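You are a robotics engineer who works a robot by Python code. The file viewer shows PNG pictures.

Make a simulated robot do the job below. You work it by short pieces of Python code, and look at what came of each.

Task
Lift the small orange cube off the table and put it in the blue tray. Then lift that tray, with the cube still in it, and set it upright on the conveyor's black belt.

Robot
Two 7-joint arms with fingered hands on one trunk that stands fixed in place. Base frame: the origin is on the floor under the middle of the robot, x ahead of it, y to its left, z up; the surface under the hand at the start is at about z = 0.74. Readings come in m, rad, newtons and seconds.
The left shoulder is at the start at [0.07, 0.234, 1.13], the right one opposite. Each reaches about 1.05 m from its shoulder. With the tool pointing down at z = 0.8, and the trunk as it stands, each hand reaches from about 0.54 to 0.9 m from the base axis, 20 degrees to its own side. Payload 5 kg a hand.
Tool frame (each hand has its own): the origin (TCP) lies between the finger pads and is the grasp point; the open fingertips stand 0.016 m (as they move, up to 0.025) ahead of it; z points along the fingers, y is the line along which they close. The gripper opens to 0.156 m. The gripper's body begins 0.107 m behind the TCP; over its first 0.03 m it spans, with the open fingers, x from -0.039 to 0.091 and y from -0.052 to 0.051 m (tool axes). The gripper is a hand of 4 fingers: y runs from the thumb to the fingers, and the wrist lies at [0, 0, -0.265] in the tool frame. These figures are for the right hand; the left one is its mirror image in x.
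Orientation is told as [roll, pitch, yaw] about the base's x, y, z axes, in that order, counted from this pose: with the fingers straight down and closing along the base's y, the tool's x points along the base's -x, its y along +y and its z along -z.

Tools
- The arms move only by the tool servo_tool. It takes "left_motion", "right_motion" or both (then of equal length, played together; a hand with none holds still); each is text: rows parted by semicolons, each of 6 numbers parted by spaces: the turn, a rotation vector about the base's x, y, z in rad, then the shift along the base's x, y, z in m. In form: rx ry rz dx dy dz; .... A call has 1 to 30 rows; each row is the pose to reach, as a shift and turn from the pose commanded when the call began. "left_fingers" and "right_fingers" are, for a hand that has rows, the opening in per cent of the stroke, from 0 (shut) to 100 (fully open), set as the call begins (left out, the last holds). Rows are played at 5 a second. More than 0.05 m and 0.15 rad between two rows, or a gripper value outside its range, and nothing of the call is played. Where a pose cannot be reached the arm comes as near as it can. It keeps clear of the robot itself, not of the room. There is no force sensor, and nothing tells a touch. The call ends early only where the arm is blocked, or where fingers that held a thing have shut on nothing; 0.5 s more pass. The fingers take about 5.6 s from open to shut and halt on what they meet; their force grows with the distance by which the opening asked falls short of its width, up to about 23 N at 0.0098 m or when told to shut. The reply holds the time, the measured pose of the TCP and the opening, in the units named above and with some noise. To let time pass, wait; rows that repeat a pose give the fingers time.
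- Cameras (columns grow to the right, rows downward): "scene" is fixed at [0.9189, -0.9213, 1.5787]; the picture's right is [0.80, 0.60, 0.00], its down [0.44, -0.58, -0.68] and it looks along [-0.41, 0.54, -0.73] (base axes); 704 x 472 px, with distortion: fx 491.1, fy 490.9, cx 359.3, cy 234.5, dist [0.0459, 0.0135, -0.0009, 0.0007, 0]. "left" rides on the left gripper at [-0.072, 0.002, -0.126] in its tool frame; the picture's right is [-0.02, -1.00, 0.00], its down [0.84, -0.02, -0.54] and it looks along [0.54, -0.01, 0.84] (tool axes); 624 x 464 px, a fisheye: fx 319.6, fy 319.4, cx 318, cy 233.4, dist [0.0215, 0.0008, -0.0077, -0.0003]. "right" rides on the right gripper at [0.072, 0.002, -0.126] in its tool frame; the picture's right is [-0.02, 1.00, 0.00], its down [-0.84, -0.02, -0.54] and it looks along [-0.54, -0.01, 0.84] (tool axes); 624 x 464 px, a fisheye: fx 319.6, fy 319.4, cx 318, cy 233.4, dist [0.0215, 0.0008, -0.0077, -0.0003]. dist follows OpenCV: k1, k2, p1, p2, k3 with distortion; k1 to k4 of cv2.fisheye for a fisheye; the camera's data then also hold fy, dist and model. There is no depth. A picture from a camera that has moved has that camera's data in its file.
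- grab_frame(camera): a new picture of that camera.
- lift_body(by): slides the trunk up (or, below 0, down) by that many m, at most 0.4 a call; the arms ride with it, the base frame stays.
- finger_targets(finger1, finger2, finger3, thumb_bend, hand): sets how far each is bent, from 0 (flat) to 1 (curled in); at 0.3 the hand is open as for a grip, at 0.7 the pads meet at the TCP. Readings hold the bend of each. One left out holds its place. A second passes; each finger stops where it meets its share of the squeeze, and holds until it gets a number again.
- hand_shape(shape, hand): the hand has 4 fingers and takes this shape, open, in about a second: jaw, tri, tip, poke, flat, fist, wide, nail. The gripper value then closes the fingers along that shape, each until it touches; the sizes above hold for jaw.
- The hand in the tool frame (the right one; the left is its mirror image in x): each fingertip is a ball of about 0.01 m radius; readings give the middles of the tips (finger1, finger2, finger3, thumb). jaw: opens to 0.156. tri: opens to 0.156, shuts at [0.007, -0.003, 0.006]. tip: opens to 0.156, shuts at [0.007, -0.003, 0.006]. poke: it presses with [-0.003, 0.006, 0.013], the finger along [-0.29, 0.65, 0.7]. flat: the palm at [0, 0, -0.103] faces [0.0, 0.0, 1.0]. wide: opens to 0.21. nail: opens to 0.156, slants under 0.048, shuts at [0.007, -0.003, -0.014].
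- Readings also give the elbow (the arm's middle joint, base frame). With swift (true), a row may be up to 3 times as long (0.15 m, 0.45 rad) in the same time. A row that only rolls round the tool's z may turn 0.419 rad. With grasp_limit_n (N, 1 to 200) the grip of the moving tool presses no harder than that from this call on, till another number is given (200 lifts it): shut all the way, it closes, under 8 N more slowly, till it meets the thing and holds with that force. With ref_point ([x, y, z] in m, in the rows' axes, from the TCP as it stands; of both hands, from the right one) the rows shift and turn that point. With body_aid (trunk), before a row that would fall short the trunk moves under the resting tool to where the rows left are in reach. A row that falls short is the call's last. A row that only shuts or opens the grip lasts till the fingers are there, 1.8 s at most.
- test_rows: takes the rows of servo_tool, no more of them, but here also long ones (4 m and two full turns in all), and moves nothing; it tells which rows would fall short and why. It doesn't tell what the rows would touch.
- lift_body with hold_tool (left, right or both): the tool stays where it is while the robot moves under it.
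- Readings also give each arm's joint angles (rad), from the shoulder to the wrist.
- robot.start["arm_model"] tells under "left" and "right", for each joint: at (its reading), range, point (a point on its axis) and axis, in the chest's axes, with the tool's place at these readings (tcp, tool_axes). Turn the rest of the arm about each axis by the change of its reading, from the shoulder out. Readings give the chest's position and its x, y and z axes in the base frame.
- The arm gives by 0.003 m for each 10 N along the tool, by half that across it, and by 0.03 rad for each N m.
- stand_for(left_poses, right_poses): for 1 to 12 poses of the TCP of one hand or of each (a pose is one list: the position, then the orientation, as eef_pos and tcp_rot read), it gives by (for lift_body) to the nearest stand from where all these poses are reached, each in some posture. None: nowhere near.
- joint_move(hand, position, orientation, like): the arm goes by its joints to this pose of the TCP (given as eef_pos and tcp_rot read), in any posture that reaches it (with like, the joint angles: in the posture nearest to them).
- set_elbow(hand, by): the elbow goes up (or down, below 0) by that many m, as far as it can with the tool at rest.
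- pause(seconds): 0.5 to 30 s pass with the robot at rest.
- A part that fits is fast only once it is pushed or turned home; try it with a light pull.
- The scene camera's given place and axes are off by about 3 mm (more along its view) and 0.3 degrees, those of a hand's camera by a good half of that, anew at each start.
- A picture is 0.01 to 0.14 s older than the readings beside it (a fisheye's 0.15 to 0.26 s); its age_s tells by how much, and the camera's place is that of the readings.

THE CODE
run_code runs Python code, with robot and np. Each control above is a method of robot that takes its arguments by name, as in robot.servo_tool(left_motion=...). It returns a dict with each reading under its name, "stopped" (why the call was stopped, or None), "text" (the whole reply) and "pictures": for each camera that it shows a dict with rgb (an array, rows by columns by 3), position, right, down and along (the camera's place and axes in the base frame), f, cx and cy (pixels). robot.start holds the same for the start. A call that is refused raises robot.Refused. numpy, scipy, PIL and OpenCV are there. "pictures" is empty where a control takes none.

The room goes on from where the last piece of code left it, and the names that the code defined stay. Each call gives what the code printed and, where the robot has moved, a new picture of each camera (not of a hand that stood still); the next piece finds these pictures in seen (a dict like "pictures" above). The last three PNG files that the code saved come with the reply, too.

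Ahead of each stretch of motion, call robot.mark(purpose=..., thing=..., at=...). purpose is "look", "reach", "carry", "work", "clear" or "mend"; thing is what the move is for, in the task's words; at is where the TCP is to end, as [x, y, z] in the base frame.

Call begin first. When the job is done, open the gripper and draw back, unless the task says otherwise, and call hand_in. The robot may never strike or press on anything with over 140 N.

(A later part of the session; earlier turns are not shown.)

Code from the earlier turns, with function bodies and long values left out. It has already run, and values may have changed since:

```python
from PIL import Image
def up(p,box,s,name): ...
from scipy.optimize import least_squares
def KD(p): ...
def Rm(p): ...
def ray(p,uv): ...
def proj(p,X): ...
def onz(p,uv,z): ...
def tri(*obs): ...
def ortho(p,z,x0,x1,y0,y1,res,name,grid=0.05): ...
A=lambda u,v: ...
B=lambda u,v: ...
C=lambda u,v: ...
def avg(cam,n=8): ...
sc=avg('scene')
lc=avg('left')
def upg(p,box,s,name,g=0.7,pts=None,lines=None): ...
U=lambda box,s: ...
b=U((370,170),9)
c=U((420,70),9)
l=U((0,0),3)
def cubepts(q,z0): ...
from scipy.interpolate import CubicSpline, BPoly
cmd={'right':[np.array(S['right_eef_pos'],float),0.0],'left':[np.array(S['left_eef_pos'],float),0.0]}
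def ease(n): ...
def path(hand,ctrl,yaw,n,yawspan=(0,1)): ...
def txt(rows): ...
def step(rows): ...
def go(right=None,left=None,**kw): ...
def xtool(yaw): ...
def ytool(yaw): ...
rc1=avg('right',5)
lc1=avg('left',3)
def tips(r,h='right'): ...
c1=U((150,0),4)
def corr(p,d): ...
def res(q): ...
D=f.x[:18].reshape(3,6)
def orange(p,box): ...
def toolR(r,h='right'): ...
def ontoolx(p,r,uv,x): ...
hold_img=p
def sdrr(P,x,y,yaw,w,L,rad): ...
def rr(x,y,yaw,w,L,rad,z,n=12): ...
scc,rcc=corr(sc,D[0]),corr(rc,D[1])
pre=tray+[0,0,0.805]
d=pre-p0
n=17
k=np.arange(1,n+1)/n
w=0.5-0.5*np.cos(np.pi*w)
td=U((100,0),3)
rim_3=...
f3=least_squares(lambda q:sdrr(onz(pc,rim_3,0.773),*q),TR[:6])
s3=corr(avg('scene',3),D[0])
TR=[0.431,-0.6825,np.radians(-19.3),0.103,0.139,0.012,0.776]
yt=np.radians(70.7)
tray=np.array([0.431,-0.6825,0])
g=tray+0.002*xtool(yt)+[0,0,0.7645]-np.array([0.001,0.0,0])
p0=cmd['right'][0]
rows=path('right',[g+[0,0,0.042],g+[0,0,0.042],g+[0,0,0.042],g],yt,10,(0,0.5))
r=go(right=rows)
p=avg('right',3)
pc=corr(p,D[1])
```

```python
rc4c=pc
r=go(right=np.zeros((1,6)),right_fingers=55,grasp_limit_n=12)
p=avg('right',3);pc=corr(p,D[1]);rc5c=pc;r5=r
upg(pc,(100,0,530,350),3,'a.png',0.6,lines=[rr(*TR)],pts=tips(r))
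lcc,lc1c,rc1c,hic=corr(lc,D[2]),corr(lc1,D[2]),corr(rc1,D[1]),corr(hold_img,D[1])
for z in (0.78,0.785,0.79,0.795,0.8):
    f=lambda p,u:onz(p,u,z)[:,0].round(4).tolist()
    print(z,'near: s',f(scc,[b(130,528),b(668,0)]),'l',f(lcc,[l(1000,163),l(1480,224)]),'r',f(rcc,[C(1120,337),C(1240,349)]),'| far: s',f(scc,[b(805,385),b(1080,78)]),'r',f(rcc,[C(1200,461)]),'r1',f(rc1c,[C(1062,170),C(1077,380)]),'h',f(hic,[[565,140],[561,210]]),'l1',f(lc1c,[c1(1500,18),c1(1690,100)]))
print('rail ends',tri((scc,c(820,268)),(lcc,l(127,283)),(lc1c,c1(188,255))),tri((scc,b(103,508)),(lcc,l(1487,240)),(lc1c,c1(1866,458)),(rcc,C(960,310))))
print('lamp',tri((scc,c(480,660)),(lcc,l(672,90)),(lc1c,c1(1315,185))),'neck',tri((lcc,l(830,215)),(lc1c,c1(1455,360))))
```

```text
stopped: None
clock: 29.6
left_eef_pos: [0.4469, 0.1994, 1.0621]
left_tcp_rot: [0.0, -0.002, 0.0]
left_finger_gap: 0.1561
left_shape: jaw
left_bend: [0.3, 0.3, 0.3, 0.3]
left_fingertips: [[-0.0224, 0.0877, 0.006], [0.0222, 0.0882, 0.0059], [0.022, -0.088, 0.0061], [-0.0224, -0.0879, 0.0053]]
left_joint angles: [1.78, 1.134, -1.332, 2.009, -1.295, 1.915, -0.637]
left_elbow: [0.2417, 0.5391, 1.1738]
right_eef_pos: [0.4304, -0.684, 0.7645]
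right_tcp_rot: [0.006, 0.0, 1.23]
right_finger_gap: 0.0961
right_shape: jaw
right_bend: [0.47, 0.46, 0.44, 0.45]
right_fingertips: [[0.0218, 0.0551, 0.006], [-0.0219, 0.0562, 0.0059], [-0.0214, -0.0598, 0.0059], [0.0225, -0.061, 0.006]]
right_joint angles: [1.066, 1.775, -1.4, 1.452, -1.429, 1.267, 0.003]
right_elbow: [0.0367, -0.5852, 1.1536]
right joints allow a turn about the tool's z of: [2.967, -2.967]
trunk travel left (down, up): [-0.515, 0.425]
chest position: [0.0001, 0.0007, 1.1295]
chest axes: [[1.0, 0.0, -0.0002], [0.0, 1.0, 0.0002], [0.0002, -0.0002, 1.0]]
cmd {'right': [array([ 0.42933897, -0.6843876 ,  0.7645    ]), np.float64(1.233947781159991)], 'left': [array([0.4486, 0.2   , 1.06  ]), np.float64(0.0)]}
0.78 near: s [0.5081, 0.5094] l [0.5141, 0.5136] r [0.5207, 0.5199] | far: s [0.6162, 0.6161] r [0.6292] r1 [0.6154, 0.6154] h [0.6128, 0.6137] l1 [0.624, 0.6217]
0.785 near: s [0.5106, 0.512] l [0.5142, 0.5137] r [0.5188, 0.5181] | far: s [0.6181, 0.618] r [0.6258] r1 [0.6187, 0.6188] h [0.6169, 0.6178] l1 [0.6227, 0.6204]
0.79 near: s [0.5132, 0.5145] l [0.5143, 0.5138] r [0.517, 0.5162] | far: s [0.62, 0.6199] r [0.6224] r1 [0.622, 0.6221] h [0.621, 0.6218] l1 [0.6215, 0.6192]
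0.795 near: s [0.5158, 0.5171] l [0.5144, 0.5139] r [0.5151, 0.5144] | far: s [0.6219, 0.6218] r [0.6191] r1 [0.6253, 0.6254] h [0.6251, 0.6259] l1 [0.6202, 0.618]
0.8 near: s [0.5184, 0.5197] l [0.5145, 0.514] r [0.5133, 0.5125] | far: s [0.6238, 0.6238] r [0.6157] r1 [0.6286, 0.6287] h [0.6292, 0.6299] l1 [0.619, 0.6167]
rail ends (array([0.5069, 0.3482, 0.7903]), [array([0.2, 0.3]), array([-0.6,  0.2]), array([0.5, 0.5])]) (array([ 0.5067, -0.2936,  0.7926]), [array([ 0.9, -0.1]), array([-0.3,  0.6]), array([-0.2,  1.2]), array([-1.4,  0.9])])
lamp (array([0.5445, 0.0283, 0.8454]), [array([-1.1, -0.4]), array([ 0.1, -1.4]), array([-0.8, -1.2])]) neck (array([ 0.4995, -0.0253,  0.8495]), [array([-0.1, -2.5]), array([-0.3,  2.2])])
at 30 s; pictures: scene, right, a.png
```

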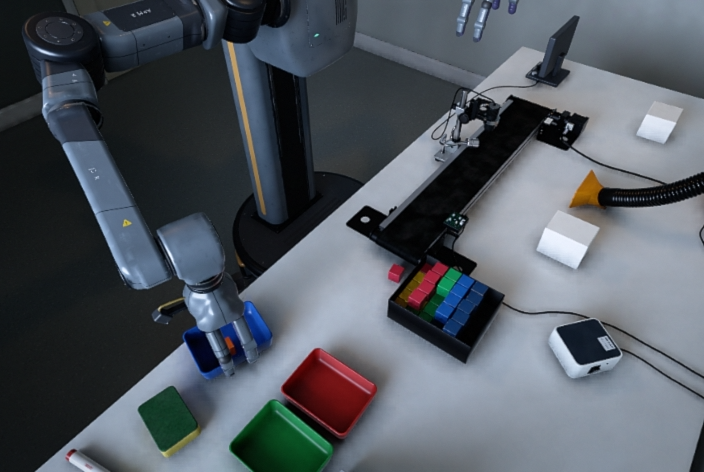

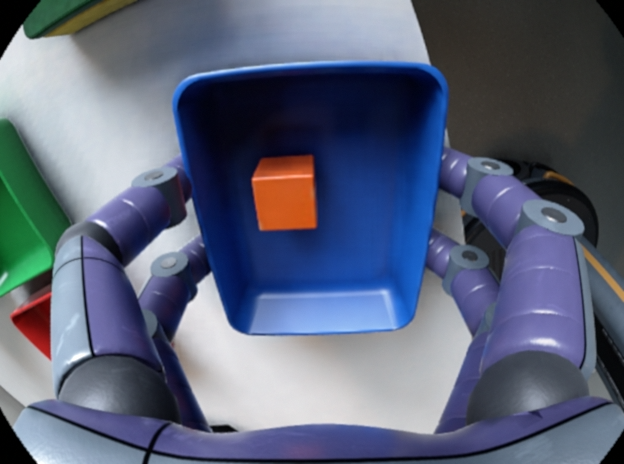

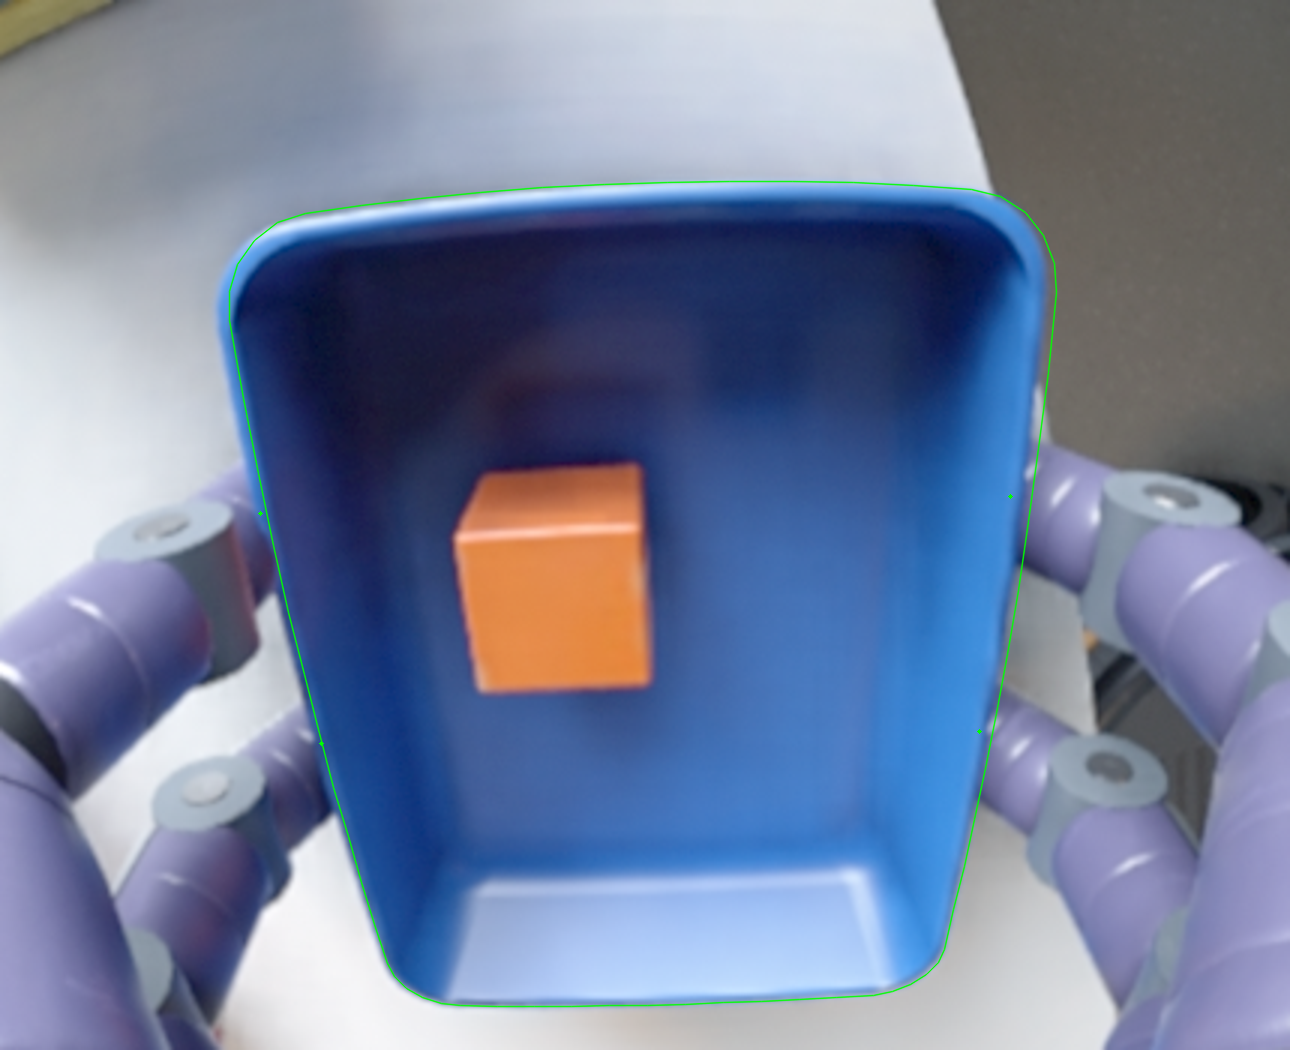

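```python
def dense(P,n=40):
    P=np.array(P,float);s=np.r_[0,np.cumsum(np.linalg.norm(np.diff(P,axis=0),axis=1))];return CubicSpline(s,P)(np.linspace(0,s[-1],n*len(P)))
n0=[l(*q) for q in [(705,118),(740,143),(780,163),(808,188),(820,220),(808,252),(770,278),(720,295),(670,308)]]
n1=dense([c1(*q) for q in [(1335,232),(1375,270),(1415,303),(1440,335),(1446,370),(1425,405),(1380,422),(1320,431),(1260,434)]])
ns=dense([c(*q) for q in [(430,657),(370,662),(300,668),(240,670),(220,680),(213,710),(210,740)]])
neck=[]
for uv in n0:
    zs=np.arange(0.76,0.90,0.001);X=np.array([onz(lcc,uv,z) for z in zs])
    e1=np.linalg.norm(proj(lc1c,X)[:,None]-n1[None],axis=2).min(1);e2=np.linalg.norm(proj(scc,X)[:,None]-ns[None],axis=2).min(1)
    i=np.argmin(e1**2+e2**2);neck.append(X[i]);print(X[i].round(4),e1[i].round(1),e2[i].round(1))
neck=np.array(neck)
print('pcb near corners',tri((rc1c,C(1109,144)),(scc,b(760,370)),(hic,[609,121]),(lc1c,c1(1742,132))),tri((scc,b(655,465)),(lc1c,c1(1817,168))))
upg(lcc,(190,0,310,125),8,'a.png',0.7,pts=neck)
upg(hic,(470,0,624,170),6,'b.png',0.5)
```

```text
[0.5323 0.0176 0.844 ] 0.9 0.6
[0.5227 0.0051 0.847 ] 0.1 0.0
[ 0.5153 -0.009   0.851 ] 0.2 0.1
[ 0.5065 -0.0184  0.852 ] 0.1 0.2
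[ 0.4952 -0.0218  0.849 ] 0.4 1.0
[ 0.4833 -0.0165  0.841 ] 1.1 3.8
[4.718e-01 4.000e-04 8.230e-01] 1.0 4.6
[0.465 0.021 0.817] 1.3 4.9
[0.4641 0.0353 0.837 ] 6.0 11.9
pcb near corners (array([ 0.6135, -0.1672,  0.8064]), [array([ 0.9, -1.7]), array([-0.4, -0.4]), array([-1.3,  0.3]), array([-0.4, -1. ])]) (array([ 0.612 , -0.2124,  0.8068]), [array([0.3, 0.1]), array([0.1, 0.5])])
at 30 s; pictures: a.png, b.png
```

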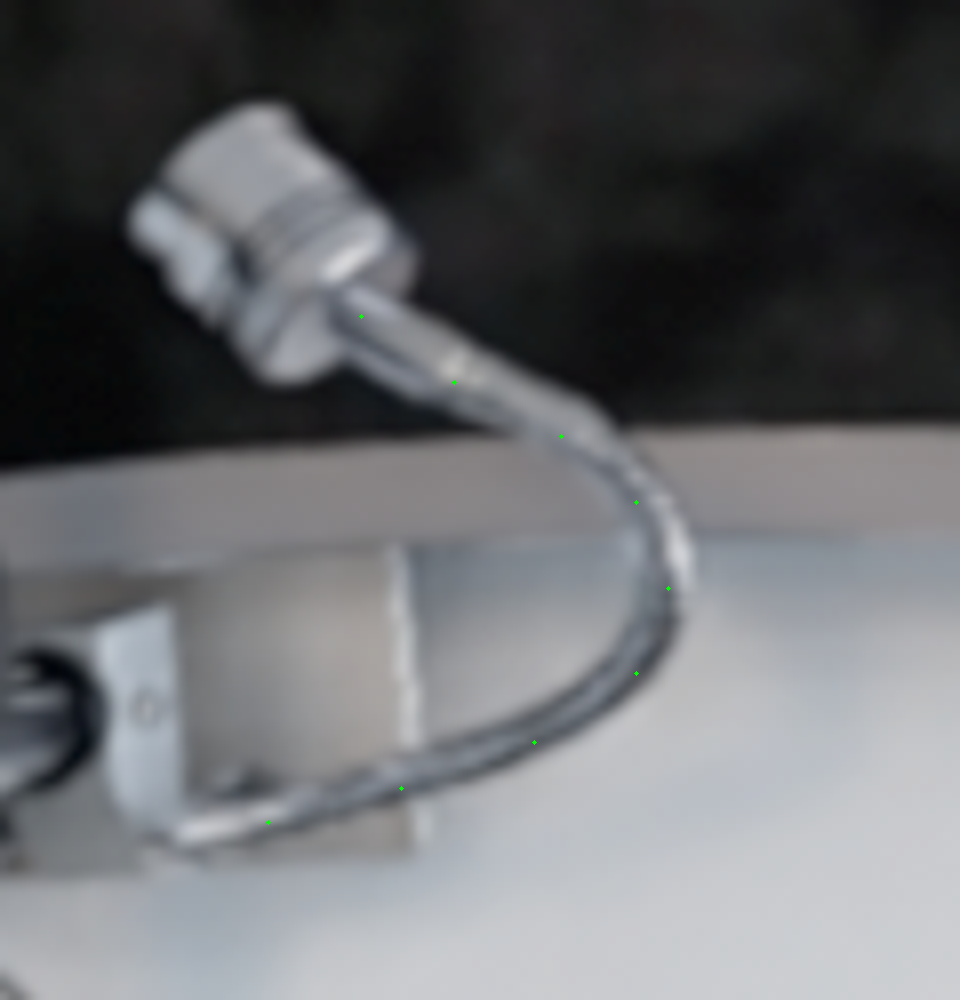

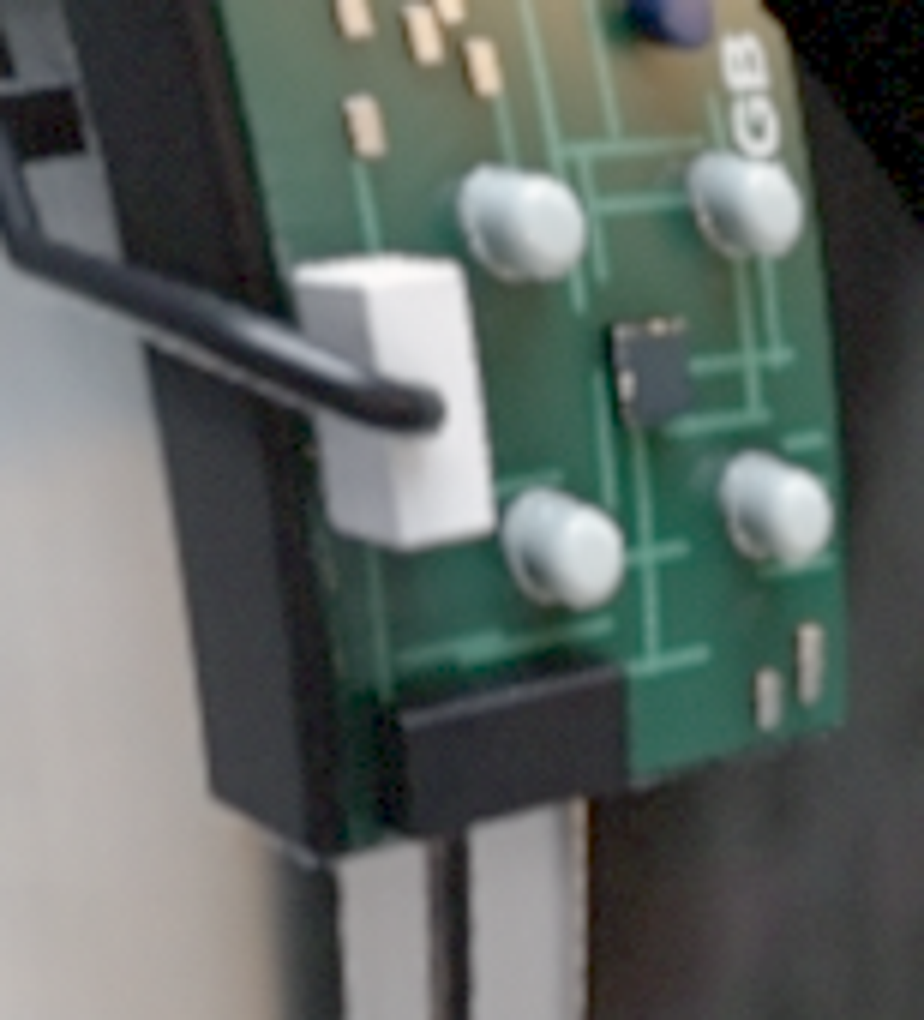

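```python
yb=np.radians(90);pre=np.array([0.565,-0.108,0.858]);p0=cmd['right'][0]
rows=path('right',[p0+[0,0,0.09],p0+[0,0,0.18],pre+[0,-0.16,0.07],pre+[0,-0.02,0.06],pre],yb,30,(0.12,0.8))
print(step(rows));print((rows[:,3:]+p0).round(3)[1::2])
t=robot.test_rows(right_motion=txt(rows))['text'];print(t)
if t.startswith('every row'):
    robot.mark(purpose='carry',thing='blue tray',at=[0.565,-0.09,0.8145])
    r=go(right=rows)
    p=avg('right',5);pc=corr(p,D[1]);s6=corr(avg('scene',4),D[0])
    belt=[np.linspace([x,-0.28,0.79],[x,0.3,0.79],60) for x in (0.5145,0.6205)]
    upg(pc,(0,0,624,464),2,'a.png',0.6,lines=belt,pts=np.r_[tips(r),neck[:6]])
```

```text
(np.float64(0.0359), np.float64(0.026))
[[ 0.429 -0.684  0.772]
 [ 0.43  -0.683  0.794]
 [ 0.433 -0.673  0.828]
 [ 0.443 -0.642  0.862]
 [ 0.458 -0.591  0.887]
 [ 0.475 -0.53   0.902]
 [ 0.493 -0.463  0.912]
 [ 0.512 -0.394  0.916]
 [ 0.528 -0.326  0.916]
 [ 0.542 -0.262  0.913]
 [ 0.553 -0.205  0.906]
 [ 0.561 -0.159  0.895]
 [ 0.564 -0.126  0.881]
 [ 0.565 -0.111  0.865]
 [ 0.565 -0.108  0.858]]
every row is in reach
right fingertips at the last pose, as now bent (base frame): [[0.511, -0.13, 0.852], [0.51, -0.086, 0.852], [0.625, -0.086, 0.852], [0.627, -0.13, 0.852]]
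stopped: None
clock: 35.9
left_eef_pos: [0.4476, 0.2001, 1.0596]
left_tcp_rot: [0.0, -0.002, 0.0]
left_finger_gap: 0.1561
left_shape: jaw
left_bend: [0.3, 0.3, 0.3, 0.3]
left_fingertips: [[-0.0224, 0.0877, 0.006], [0.0222, 0.0882, 0.0059], [0.022, -0.088, 0.0061], [-0.0224, -0.0879, 0.0053]]
left_joint angles: [1.778, 1.134, -1.333, 2.011, -1.297, 1.915, -0.637]
left_elbow: [0.2409, 0.5399, 1.1765]
right_eef_pos: [0.5664, -0.1071, 0.8582]
right_tcp_rot: [-0.004, 0.0, 1.576]
right_finger_gap: 0.096
right_shape: jaw
right_bend: [0.47, 0.46, 0.45, 0.45]
right_fingertips: [[0.0218, 0.0551, 0.006], [-0.0219, 0.0562, 0.0059], [-0.0214, -0.0598, 0.0059], [0.0225, -0.061, 0.006]]
right_joint angles: [1.279, 0.775, -1.234, 1.728, -1.759, 1.728, 0.899]
right_elbow: [0.3346, -0.4554, 1.0613]
right joints allow a turn about the tool's z of: [2.094, -3.84]
trunk travel left (down, up): [-0.515, 0.425]
chest position: [-0.0002, 0.0003, 1.1305]
chest axes: [[1.0, 0.0, -0.0002], [0.0, 1.0, 0.0], [0.0002, 0.0, 1.0]]
cmd {'right': [array([ 0.565, -0.108,  0.858]), np.float64(1.5707963267948966)], 'left': [array([0.4486, 0.2   , 1.06  ]), np.float64(0.0)]}
at 36 s; pictures: scene, right, a.png
```

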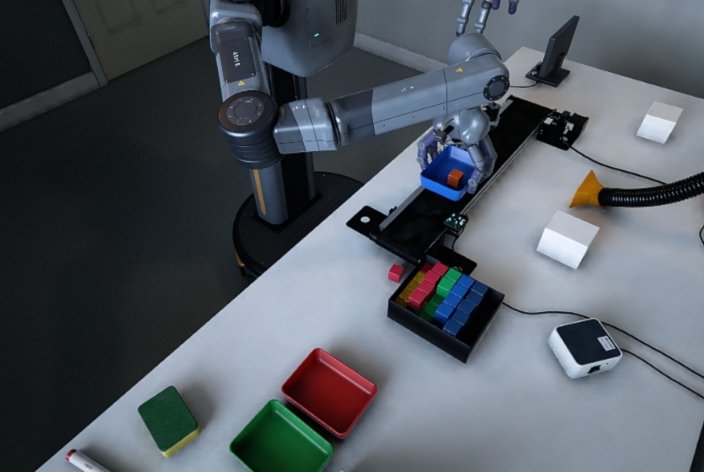

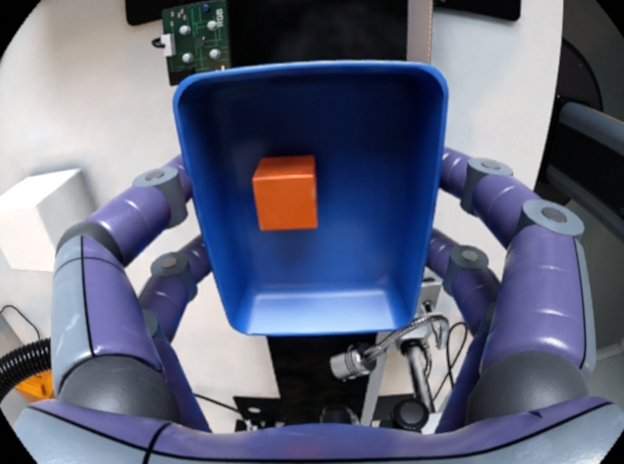

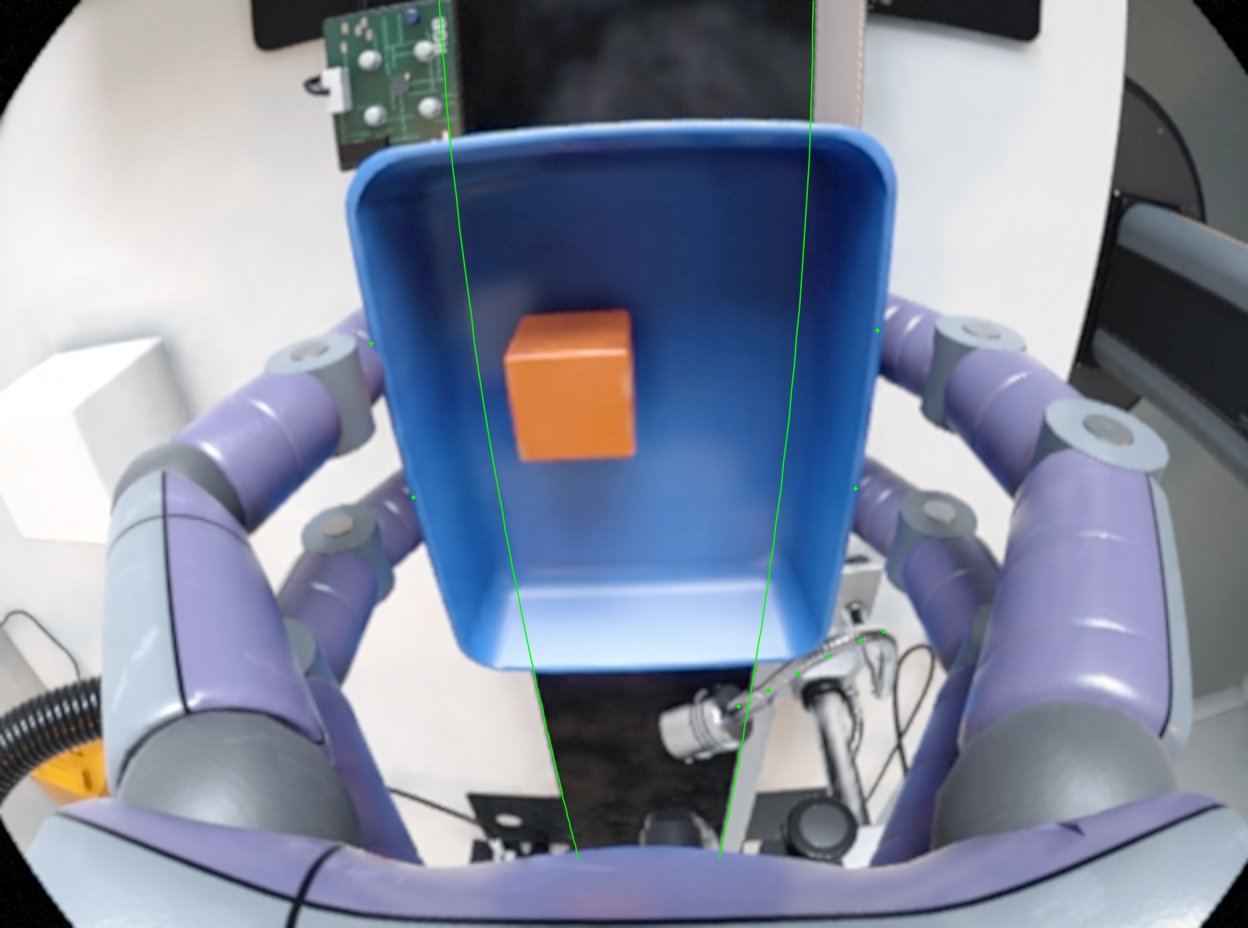

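```python
rim_6=[C(*q) for q in [(450,137),(560,126),(700,120),(820,123),(880,141),(897,190),(889,290),(875,400),(843,560),(826,635),(740,667),(620,671),(510,669),(460,645),(432,560),(395,430),(362,300),(347,215),(362,162)]]
zr=0.776+r['right_eef_pos'][2]-0.7645
f6=least_squares(lambda q:sdrr(onz(pc,rim_6,zr),*q),[0.567,-0.105,0,0.103,0.139,0.012]);print(f6.x.round(4),np.degrees(f6.x[2]),np.abs(f6.fun).max())
print('near',onz(pc,[C(816,10),C(813,115),C(755,675),C(722,845)],0.79).round(4),'far',onz(pc,[C(533,675),C(577,850)],0.79).round(4))
print('pcb',onz(pc,[C(463,133),C(341,171)],0.805).round(4))
print('led',tri((pc,C(430,107)),(rc1c,C(1086,101)),(hic,[599,84])))
upg(s6,(400,110,520,240),8,'a.png',0.6,lines=[rr(*f6.x,zr)]+belt)
```

```text
[ 0.5675 -0.1058  0.0151  0.1013  0.1372  0.0111] 0.8639249892752685 0.0006386610177050844
near [[ 0.5135 -0.2065  0.79  ]
 [ 0.5137 -0.1745  0.79  ]
 [ 0.5136  0.0685  0.79  ]
 [ 0.5141  0.2746  0.79  ]] far [[0.6211 0.0659 0.79  ]
 [0.6198 0.2806 0.79  ]]
pcb [[ 0.6123 -0.172   0.805 ]
 [ 0.6501 -0.1659  0.805 ]]
led (array([ 0.6202, -0.1805,  0.8077]), [array([-0.2, -0.2]), array([ 1.5, -1.2]), array([-2.5,  2.1])])
at 36 s; pictures: a.png
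```

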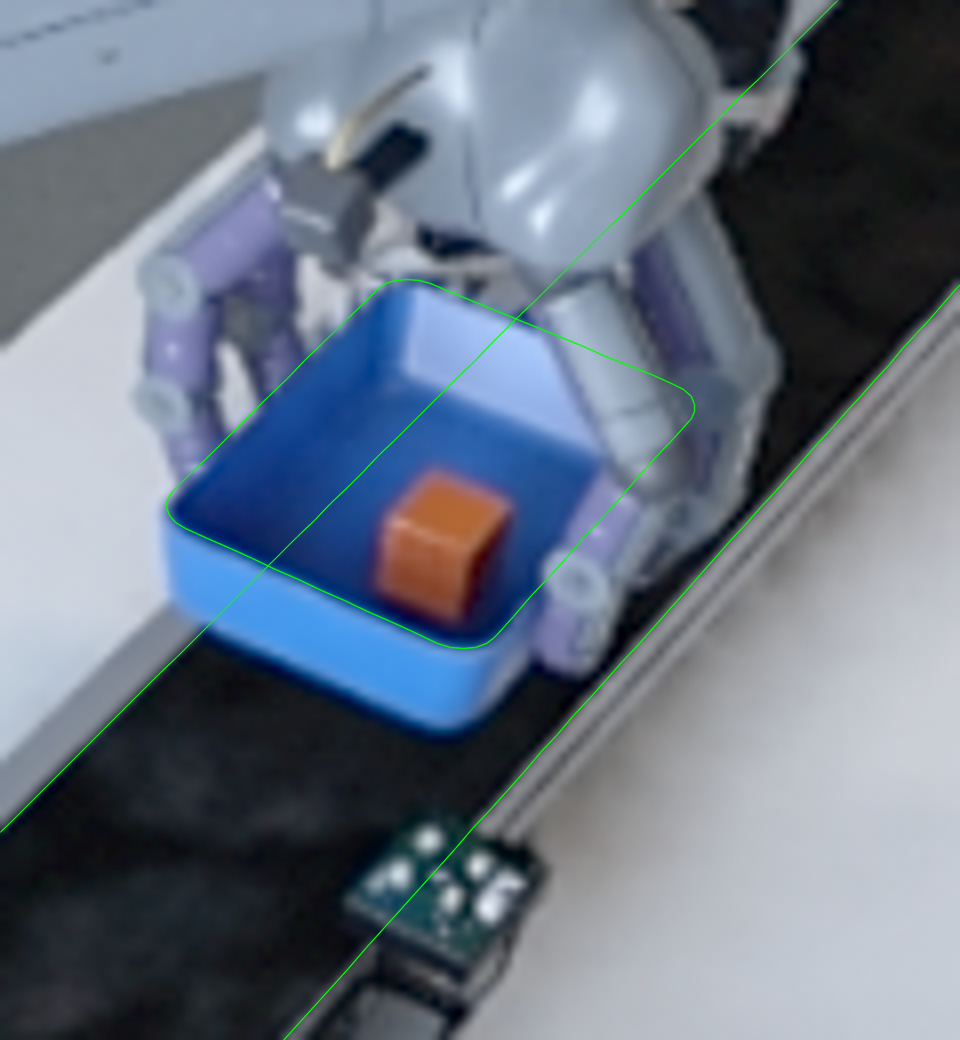

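```python
p0=cmd['right'][0];g=np.array([p0[0]-0.0002,p0[1]+0.0155,0.8143]);yb=np.radians(89.1)
rows=path('right',[p0+[0,0.003,-0.015],g+[0,0,0.02],g],yb,11,(0,0.5))
nk=dense(neck[:6],20)
for w in rows:
    cx,cy=f6.x[0]+w[3],f6.x[1]+w[4];zt=zr+w[5];zb=zt-0.036
    def cl(P):
        h=np.maximum(sdrr(P,cx,cy,0,0.103,0.139,0.012),0);v=np.maximum(np.maximum(P[:,2]-zt,zb-P[:,2]),0);return np.hypot(h,v).min()
    print(round(cy,4),round(zb,4),'neck',round(cl(nk)-0.004,4),'pcb',round(cl(np.array([[0.612,-0.167,0.807]])),4))
robot.mark(purpose='carry',thing='blue tray',at=[float(v) for v in g])
r=go(right=rows)
p=avg('right',4);pc7=corr(p,D[1]);s7=corr(avg('scene',4),D[0])
upg(pc7,(0,0,624,464),2,'a.png',0.6,lines=belt)
upg(s7,(400,120,520,250),8,'b.png',0.55)
```

```text
-0.1056 0.8328 neck 0.0207 pcb 0.0258
-0.1049 0.8301 neck 0.0201 pcb 0.0231
-0.1033 0.826 neck 0.0189 pcb 0.019
-0.1009 0.821 neck 0.0169 pcb 0.014
-0.0978 0.8154 neck 0.0145 pcb 0.0084
-0.0948 0.8094 neck 0.0134 pcb 0.0043
-0.0924 0.8035 neck 0.0151 pcb 0.0059
-0.091 0.798 neck 0.0184 pcb 0.0072
-0.0905 0.7937 neck 0.0217 pcb 0.0077
-0.0903 0.7909 neck 0.0241 pcb 0.0079
-0.0903 0.79 neck 0.0249 pcb 0.0079
stopped: None
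clock: 38.4
left_eef_pos: [0.4473, 0.2002, 1.0598]
left_tcp_rot: [0.0, -0.002, 0.0]
left_finger_gap: 0.1561
left_shape: jaw
left_bend: [0.3, 0.3, 0.3, 0.3]
left_fingertips: [[-0.0224, 0.0877, 0.006], [0.0222, 0.0882, 0.0059], [0.022, -0.088, 0.0061], [-0.0224, -0.0879, 0.0053]]
left_joint angles: [1.778, 1.134, -1.333, 2.011, -1.297, 1.913, -0.637]
left_elbow: [0.2409, 0.5399, 1.1765]
right_eef_pos: [0.5656, -0.091, 0.8155]
right_tcp_rot: [0.002, 0.0, 1.555]
right_finger_gap: 0.096
right_shape: jaw
right_bend: [0.47, 0.46, 0.45, 0.45]
right_fingertips: [[0.0218, 0.0551, 0.006], [-0.0219, 0.0562, 0.0059], [-0.0214, -0.0598, 0.0059], [0.0225, -0.061, 0.006]]
right_joint angles: [1.23, 0.74, -1.269, 1.705, -1.808, 1.67, 0.93]
right_elbow: [0.3377, -0.4489, 1.045]
right joints allow a turn about the tool's z of: [2.094, -3.84]
trunk travel left (down, up): [-0.515, 0.425]
chest position: [-0.0005, 0.0005, 1.1306]
chest axes: [[1.0, 0.0, 0.0001], [0.0, 1.0, -0.0002], [-0.0001, 0.0002, 1.0]]
cmd {'right': [array([ 0.5648, -0.0925,  0.8143]), np.float64(1.5550883635269475)], 'left': [array([0.4486, 0.2   , 1.06  ]), np.float64(0.0)]}
at 38 s; pictures: scene, right, a.png, b.png
```

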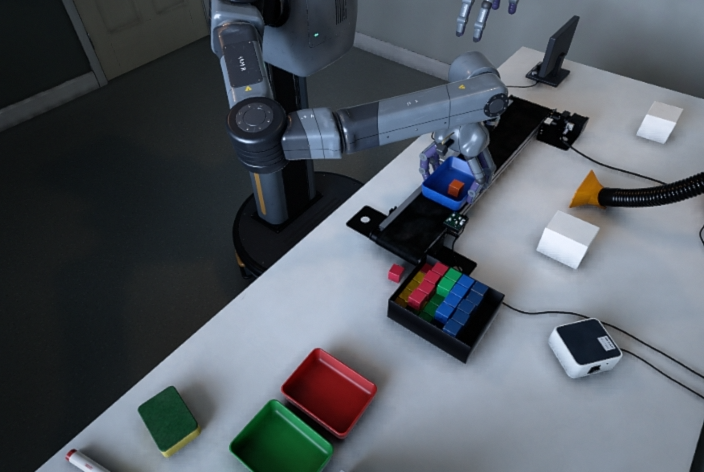

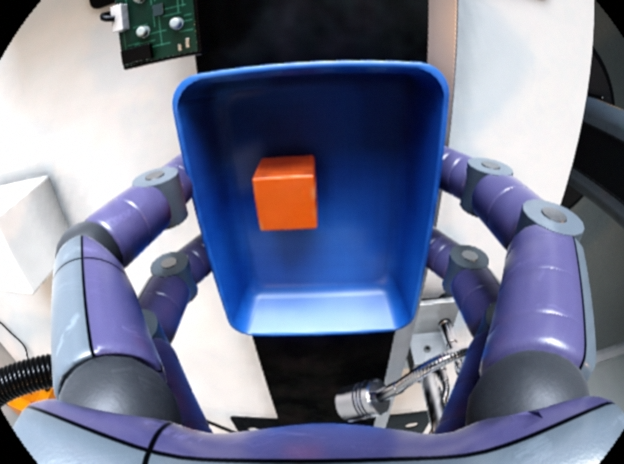

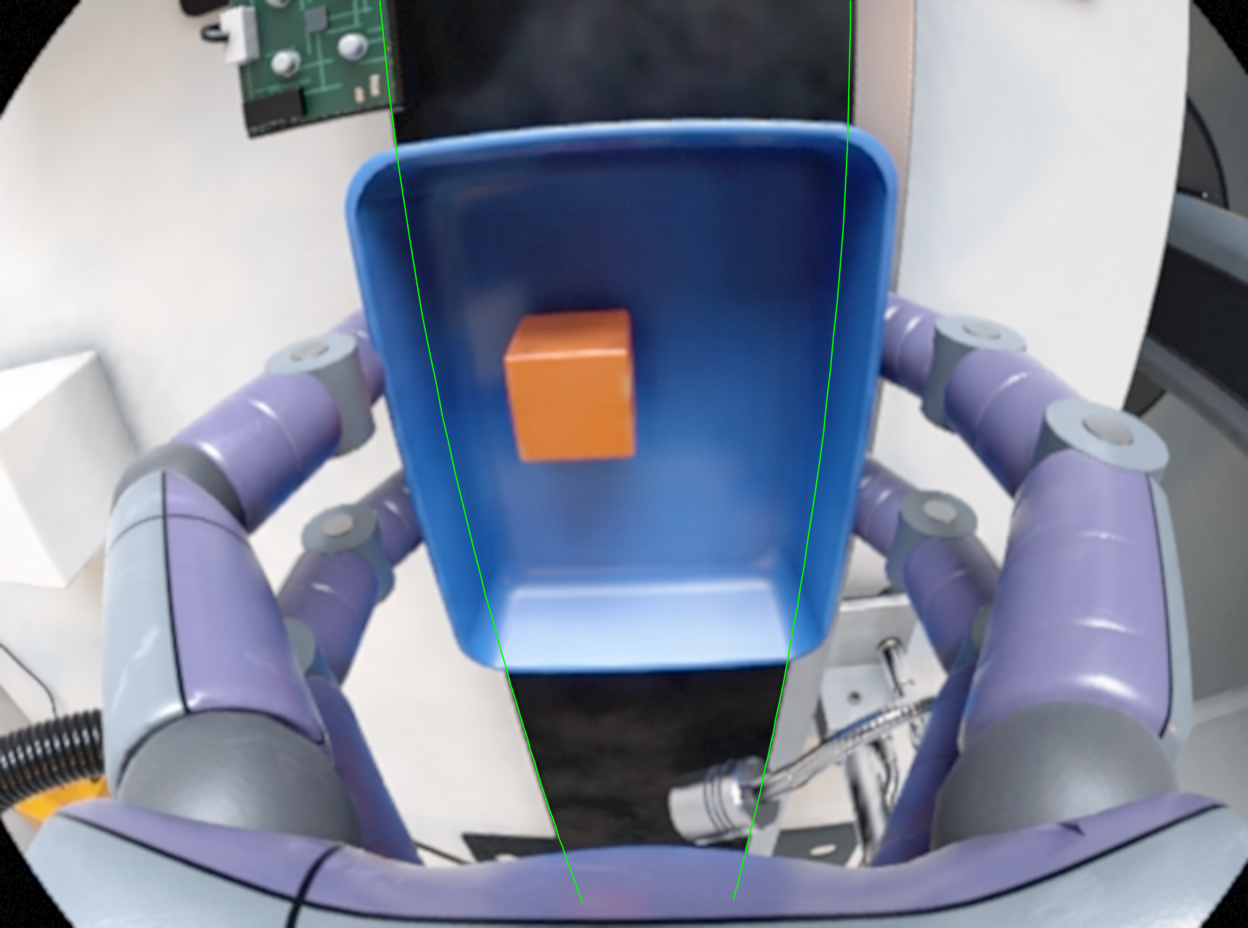

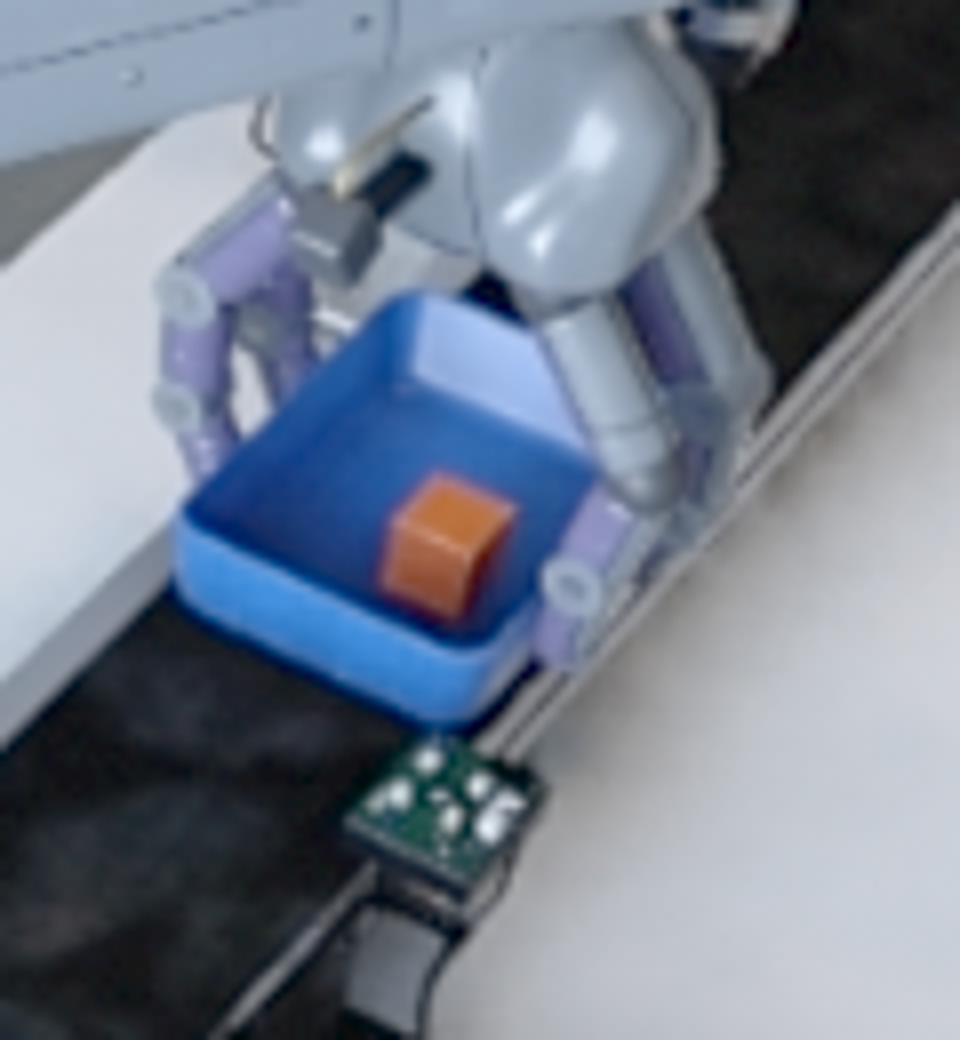

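```python
p0=cmd['right'][0];e=p0+[0,-0.08,0.15]
robot.mark(purpose='clear',thing='blue tray',at=[float(v) for v in e])
r=go(right=np.zeros((1,6)),right_fingers=82)
p8=robot.grab_frame(camera='right')['pictures']['right']
upg(p8,(0,0,624,464),2,'a.png',0.6)
if r['right_finger_gap']>0.12:
    r=go(right=path('right',[p0+[0,0,0.07],p0+[0,0,0.12],e],yb,11),right_fingers=100)
p=avg('right',4);pc9=corr(p,D[1]);s9=corr(avg('scene',4),D[0])
upg(pc9,(0,0,624,464),2,'b.png',0.6,lines=belt+[rr(0.567,-0.0895,0,0.102,0.138,0.012,0.826)])
upg(s9,(400,120,520,250),8,'c.png',0.55)
```

```text
stopped: None
clock: 39.9
left_eef_pos: [0.4475, 0.2001, 1.0597]
left_tcp_rot: [0.0, -0.002, 0.0]
left_finger_gap: 0.1561
left_shape: jaw
left_bend: [0.3, 0.3, 0.3, 0.3]
left_fingertips: [[-0.0224, 0.0877, 0.006], [0.0222, 0.0882, 0.0059], [0.022, -0.088, 0.0061], [-0.0224, -0.0879, 0.0053]]
left_joint angles: [1.778, 1.134, -1.333, 2.011, -1.297, 1.915, -0.637]
left_elbow: [0.2409, 0.5399, 1.1765]
right_eef_pos: [0.5643, -0.0916, 0.8129]
right_tcp_rot: [0.001, 0.0, 1.555]
right_finger_gap: 0.1277
right_shape: jaw
right_bend: [0.38, 0.38, 0.37, 0.37]
right_fingertips: [[0.0222, 0.073, 0.0071], [-0.0216, 0.0733, 0.0069], [-0.0213, -0.0735, 0.0061], [0.0222, -0.0729, 0.0059]]
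right_joint angles: [1.229, 0.742, -1.271, 1.709, -1.81, 1.667, 0.932]
right_elbow: [0.3371, -0.4467, 1.044]
right joints allow a turn about the tool's z of: [2.094, -3.84]
trunk travel left (down, up): [-0.515, 0.425]
chest position: [-0.0002, 0.0004, 1.1305]
chest axes: [[1.0, 0.0, -0.0002], [0.0, 1.0, -0.0001], [0.0002, 0.0001, 1.0]]
cmd {'right': [array([ 0.5648, -0.0925,  0.8143]), np.float64(1.5550883635269475)], 'left': [array([0.4486, 0.2   , 1.06  ]), np.float64(0.0)]}
stopped: None
clock: 42.6
left_eef_pos: [0.4475, 0.2, 1.0597]
left_tcp_rot: [0.0, -0.002, 0.0]
left_finger_gap: 0.1561
left_shape: jaw
left_bend: [0.3, 0.3, 0.3, 0.3]
left_fingertips: [[-0.0224, 0.0877, 0.006], [0.0222, 0.0882, 0.0059], [0.022, -0.088, 0.0061], [-0.0224, -0.0879, 0.0053]]
left_joint angles: [1.784, 1.131, -1.33, 2.005, -1.293, 1.92, -0.637]
left_elbow: [0.2409, 0.5376, 1.1719]
right_eef_pos: [0.5659, -0.1735, 0.9639]
right_tcp_rot: [0.001, -0.002, 1.555]
right_finger_gap: 0.1551
right_shape: jaw
right_bend: [0.3, 0.3, 0.3, 0.31]
right_fingertips: [[0.0214, 0.0878, 0.0061], [-0.0218, 0.0876, 0.0063], [-0.0224, -0.0874, 0.0066], [0.022, -0.0878, 0.0052]]
right_joint angles: [1.464, 0.906, -1.215, 1.731, -1.593, 1.848, 0.824]
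right_elbow: [0.31, -0.4915, 1.111]
right joints allow a turn about the tool's z of: [2.094, -3.84]
trunk travel left (down, up): [-0.515, 0.425]
chest position: [-0.0003, 0.0011, 1.127]
chest axes: [[1.0, 0.0, -0.0001], [0.0, 1.0, 0.0], [0.0001, 0.0, 1.0]]
cmd {'right': [array([ 0.5648, -0.1725,  0.9643]), np.float64(1.5550883635269475)], 'left': [array([0.4486, 0.2   , 1.06  ]), np.float64(0.0)]}
at 43 s; pictures: scene, right, a.png, b.png, c.png
```

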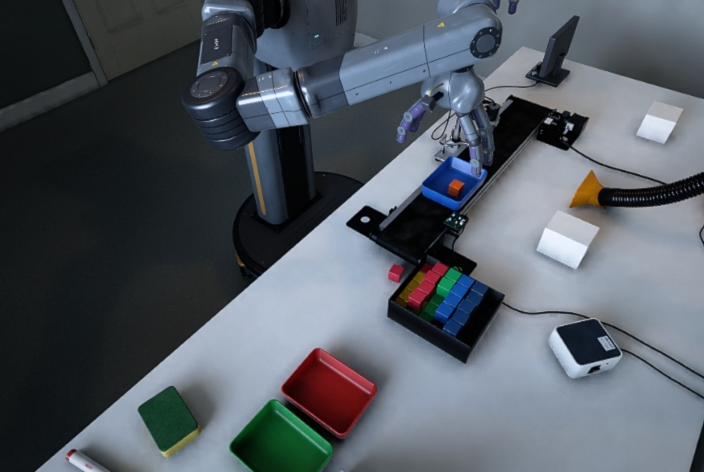

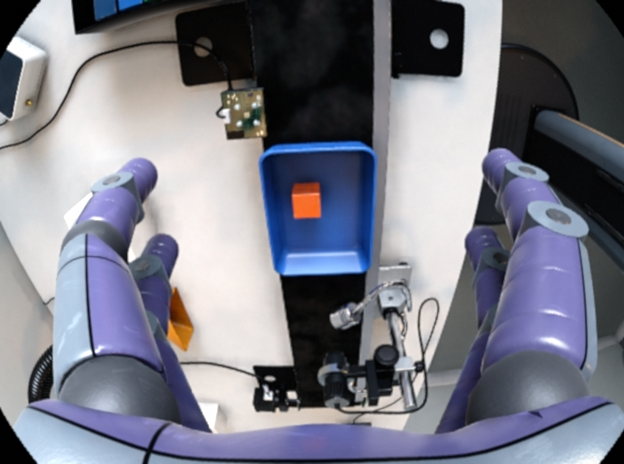

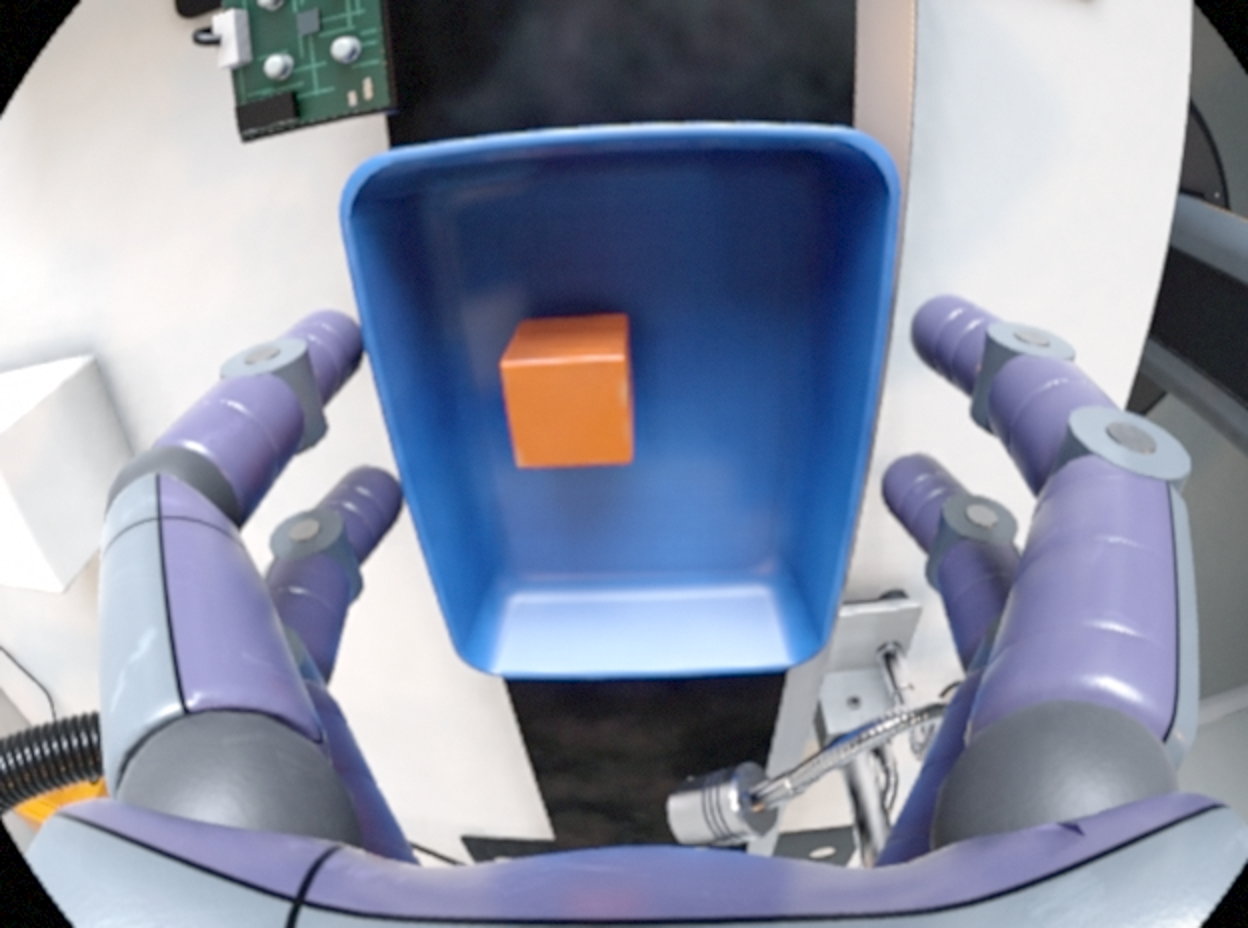

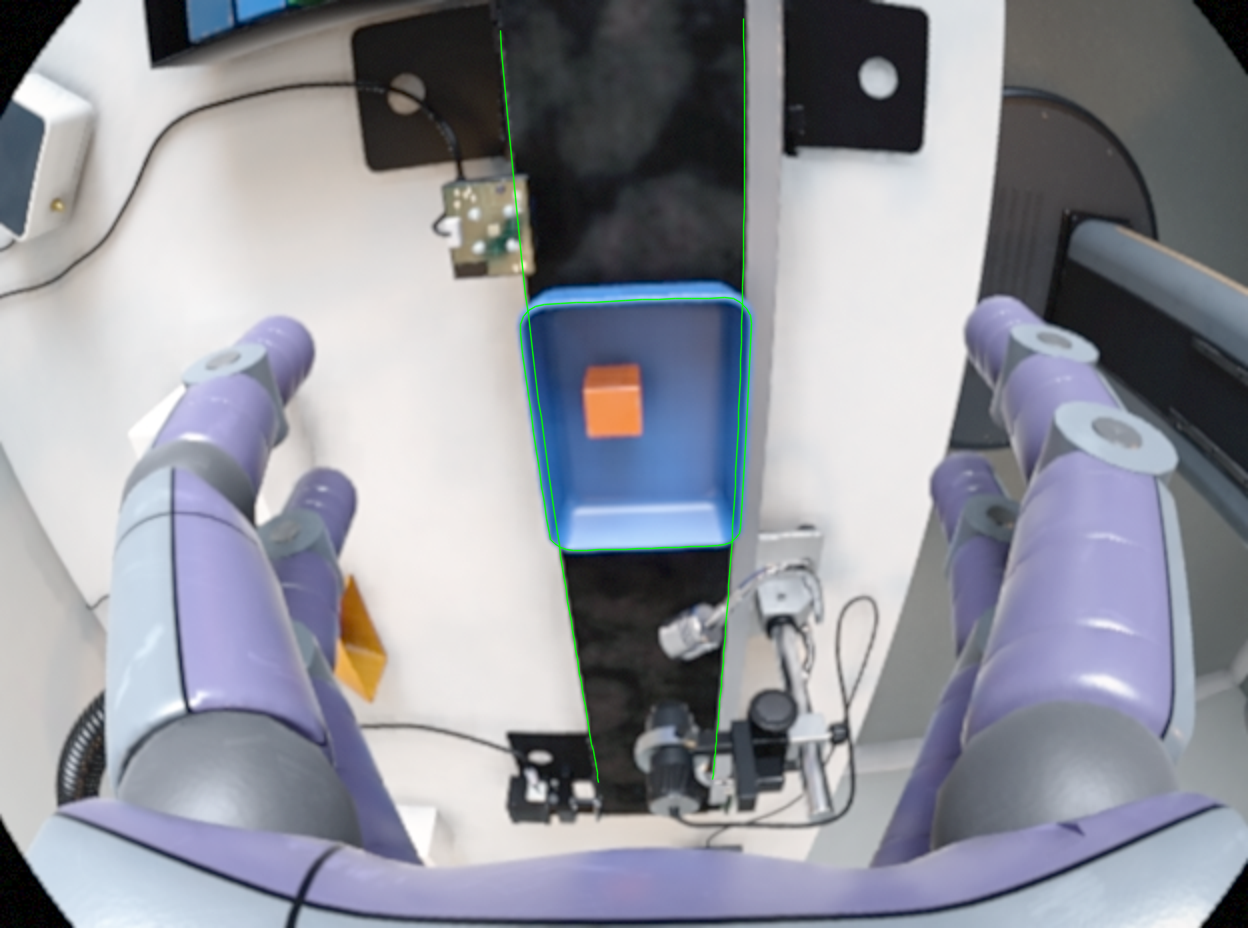

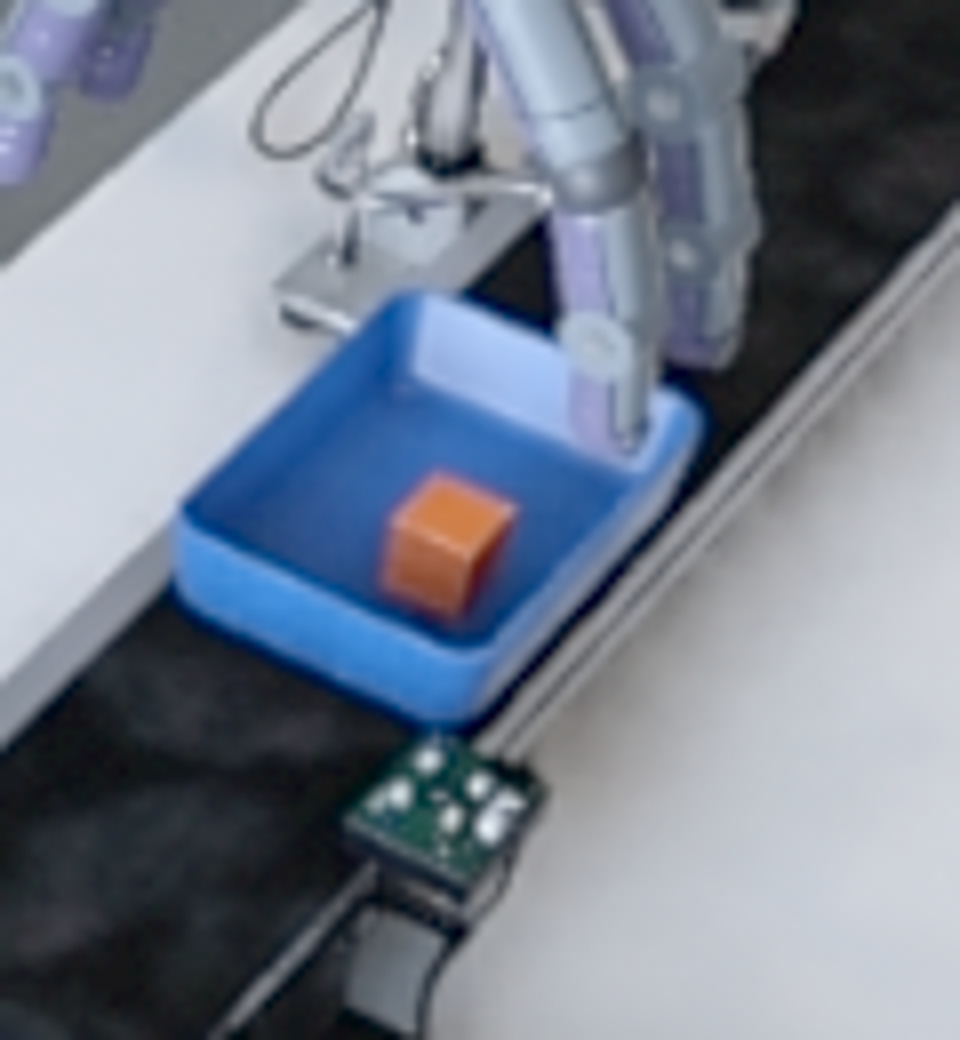

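```python
A0=sc['rgb'].astype(float);A1=avg('scene',6)['rgb'].astype(float);A1*=np.median(A0/np.maximum(A1,1))
Image.fromarray(np.clip(np.abs(A1-A0)*4,0,255).astype(np.uint8)).resize((1408,944)).save('a.png')
```

```text
at 43 s; pictures: a.png
```

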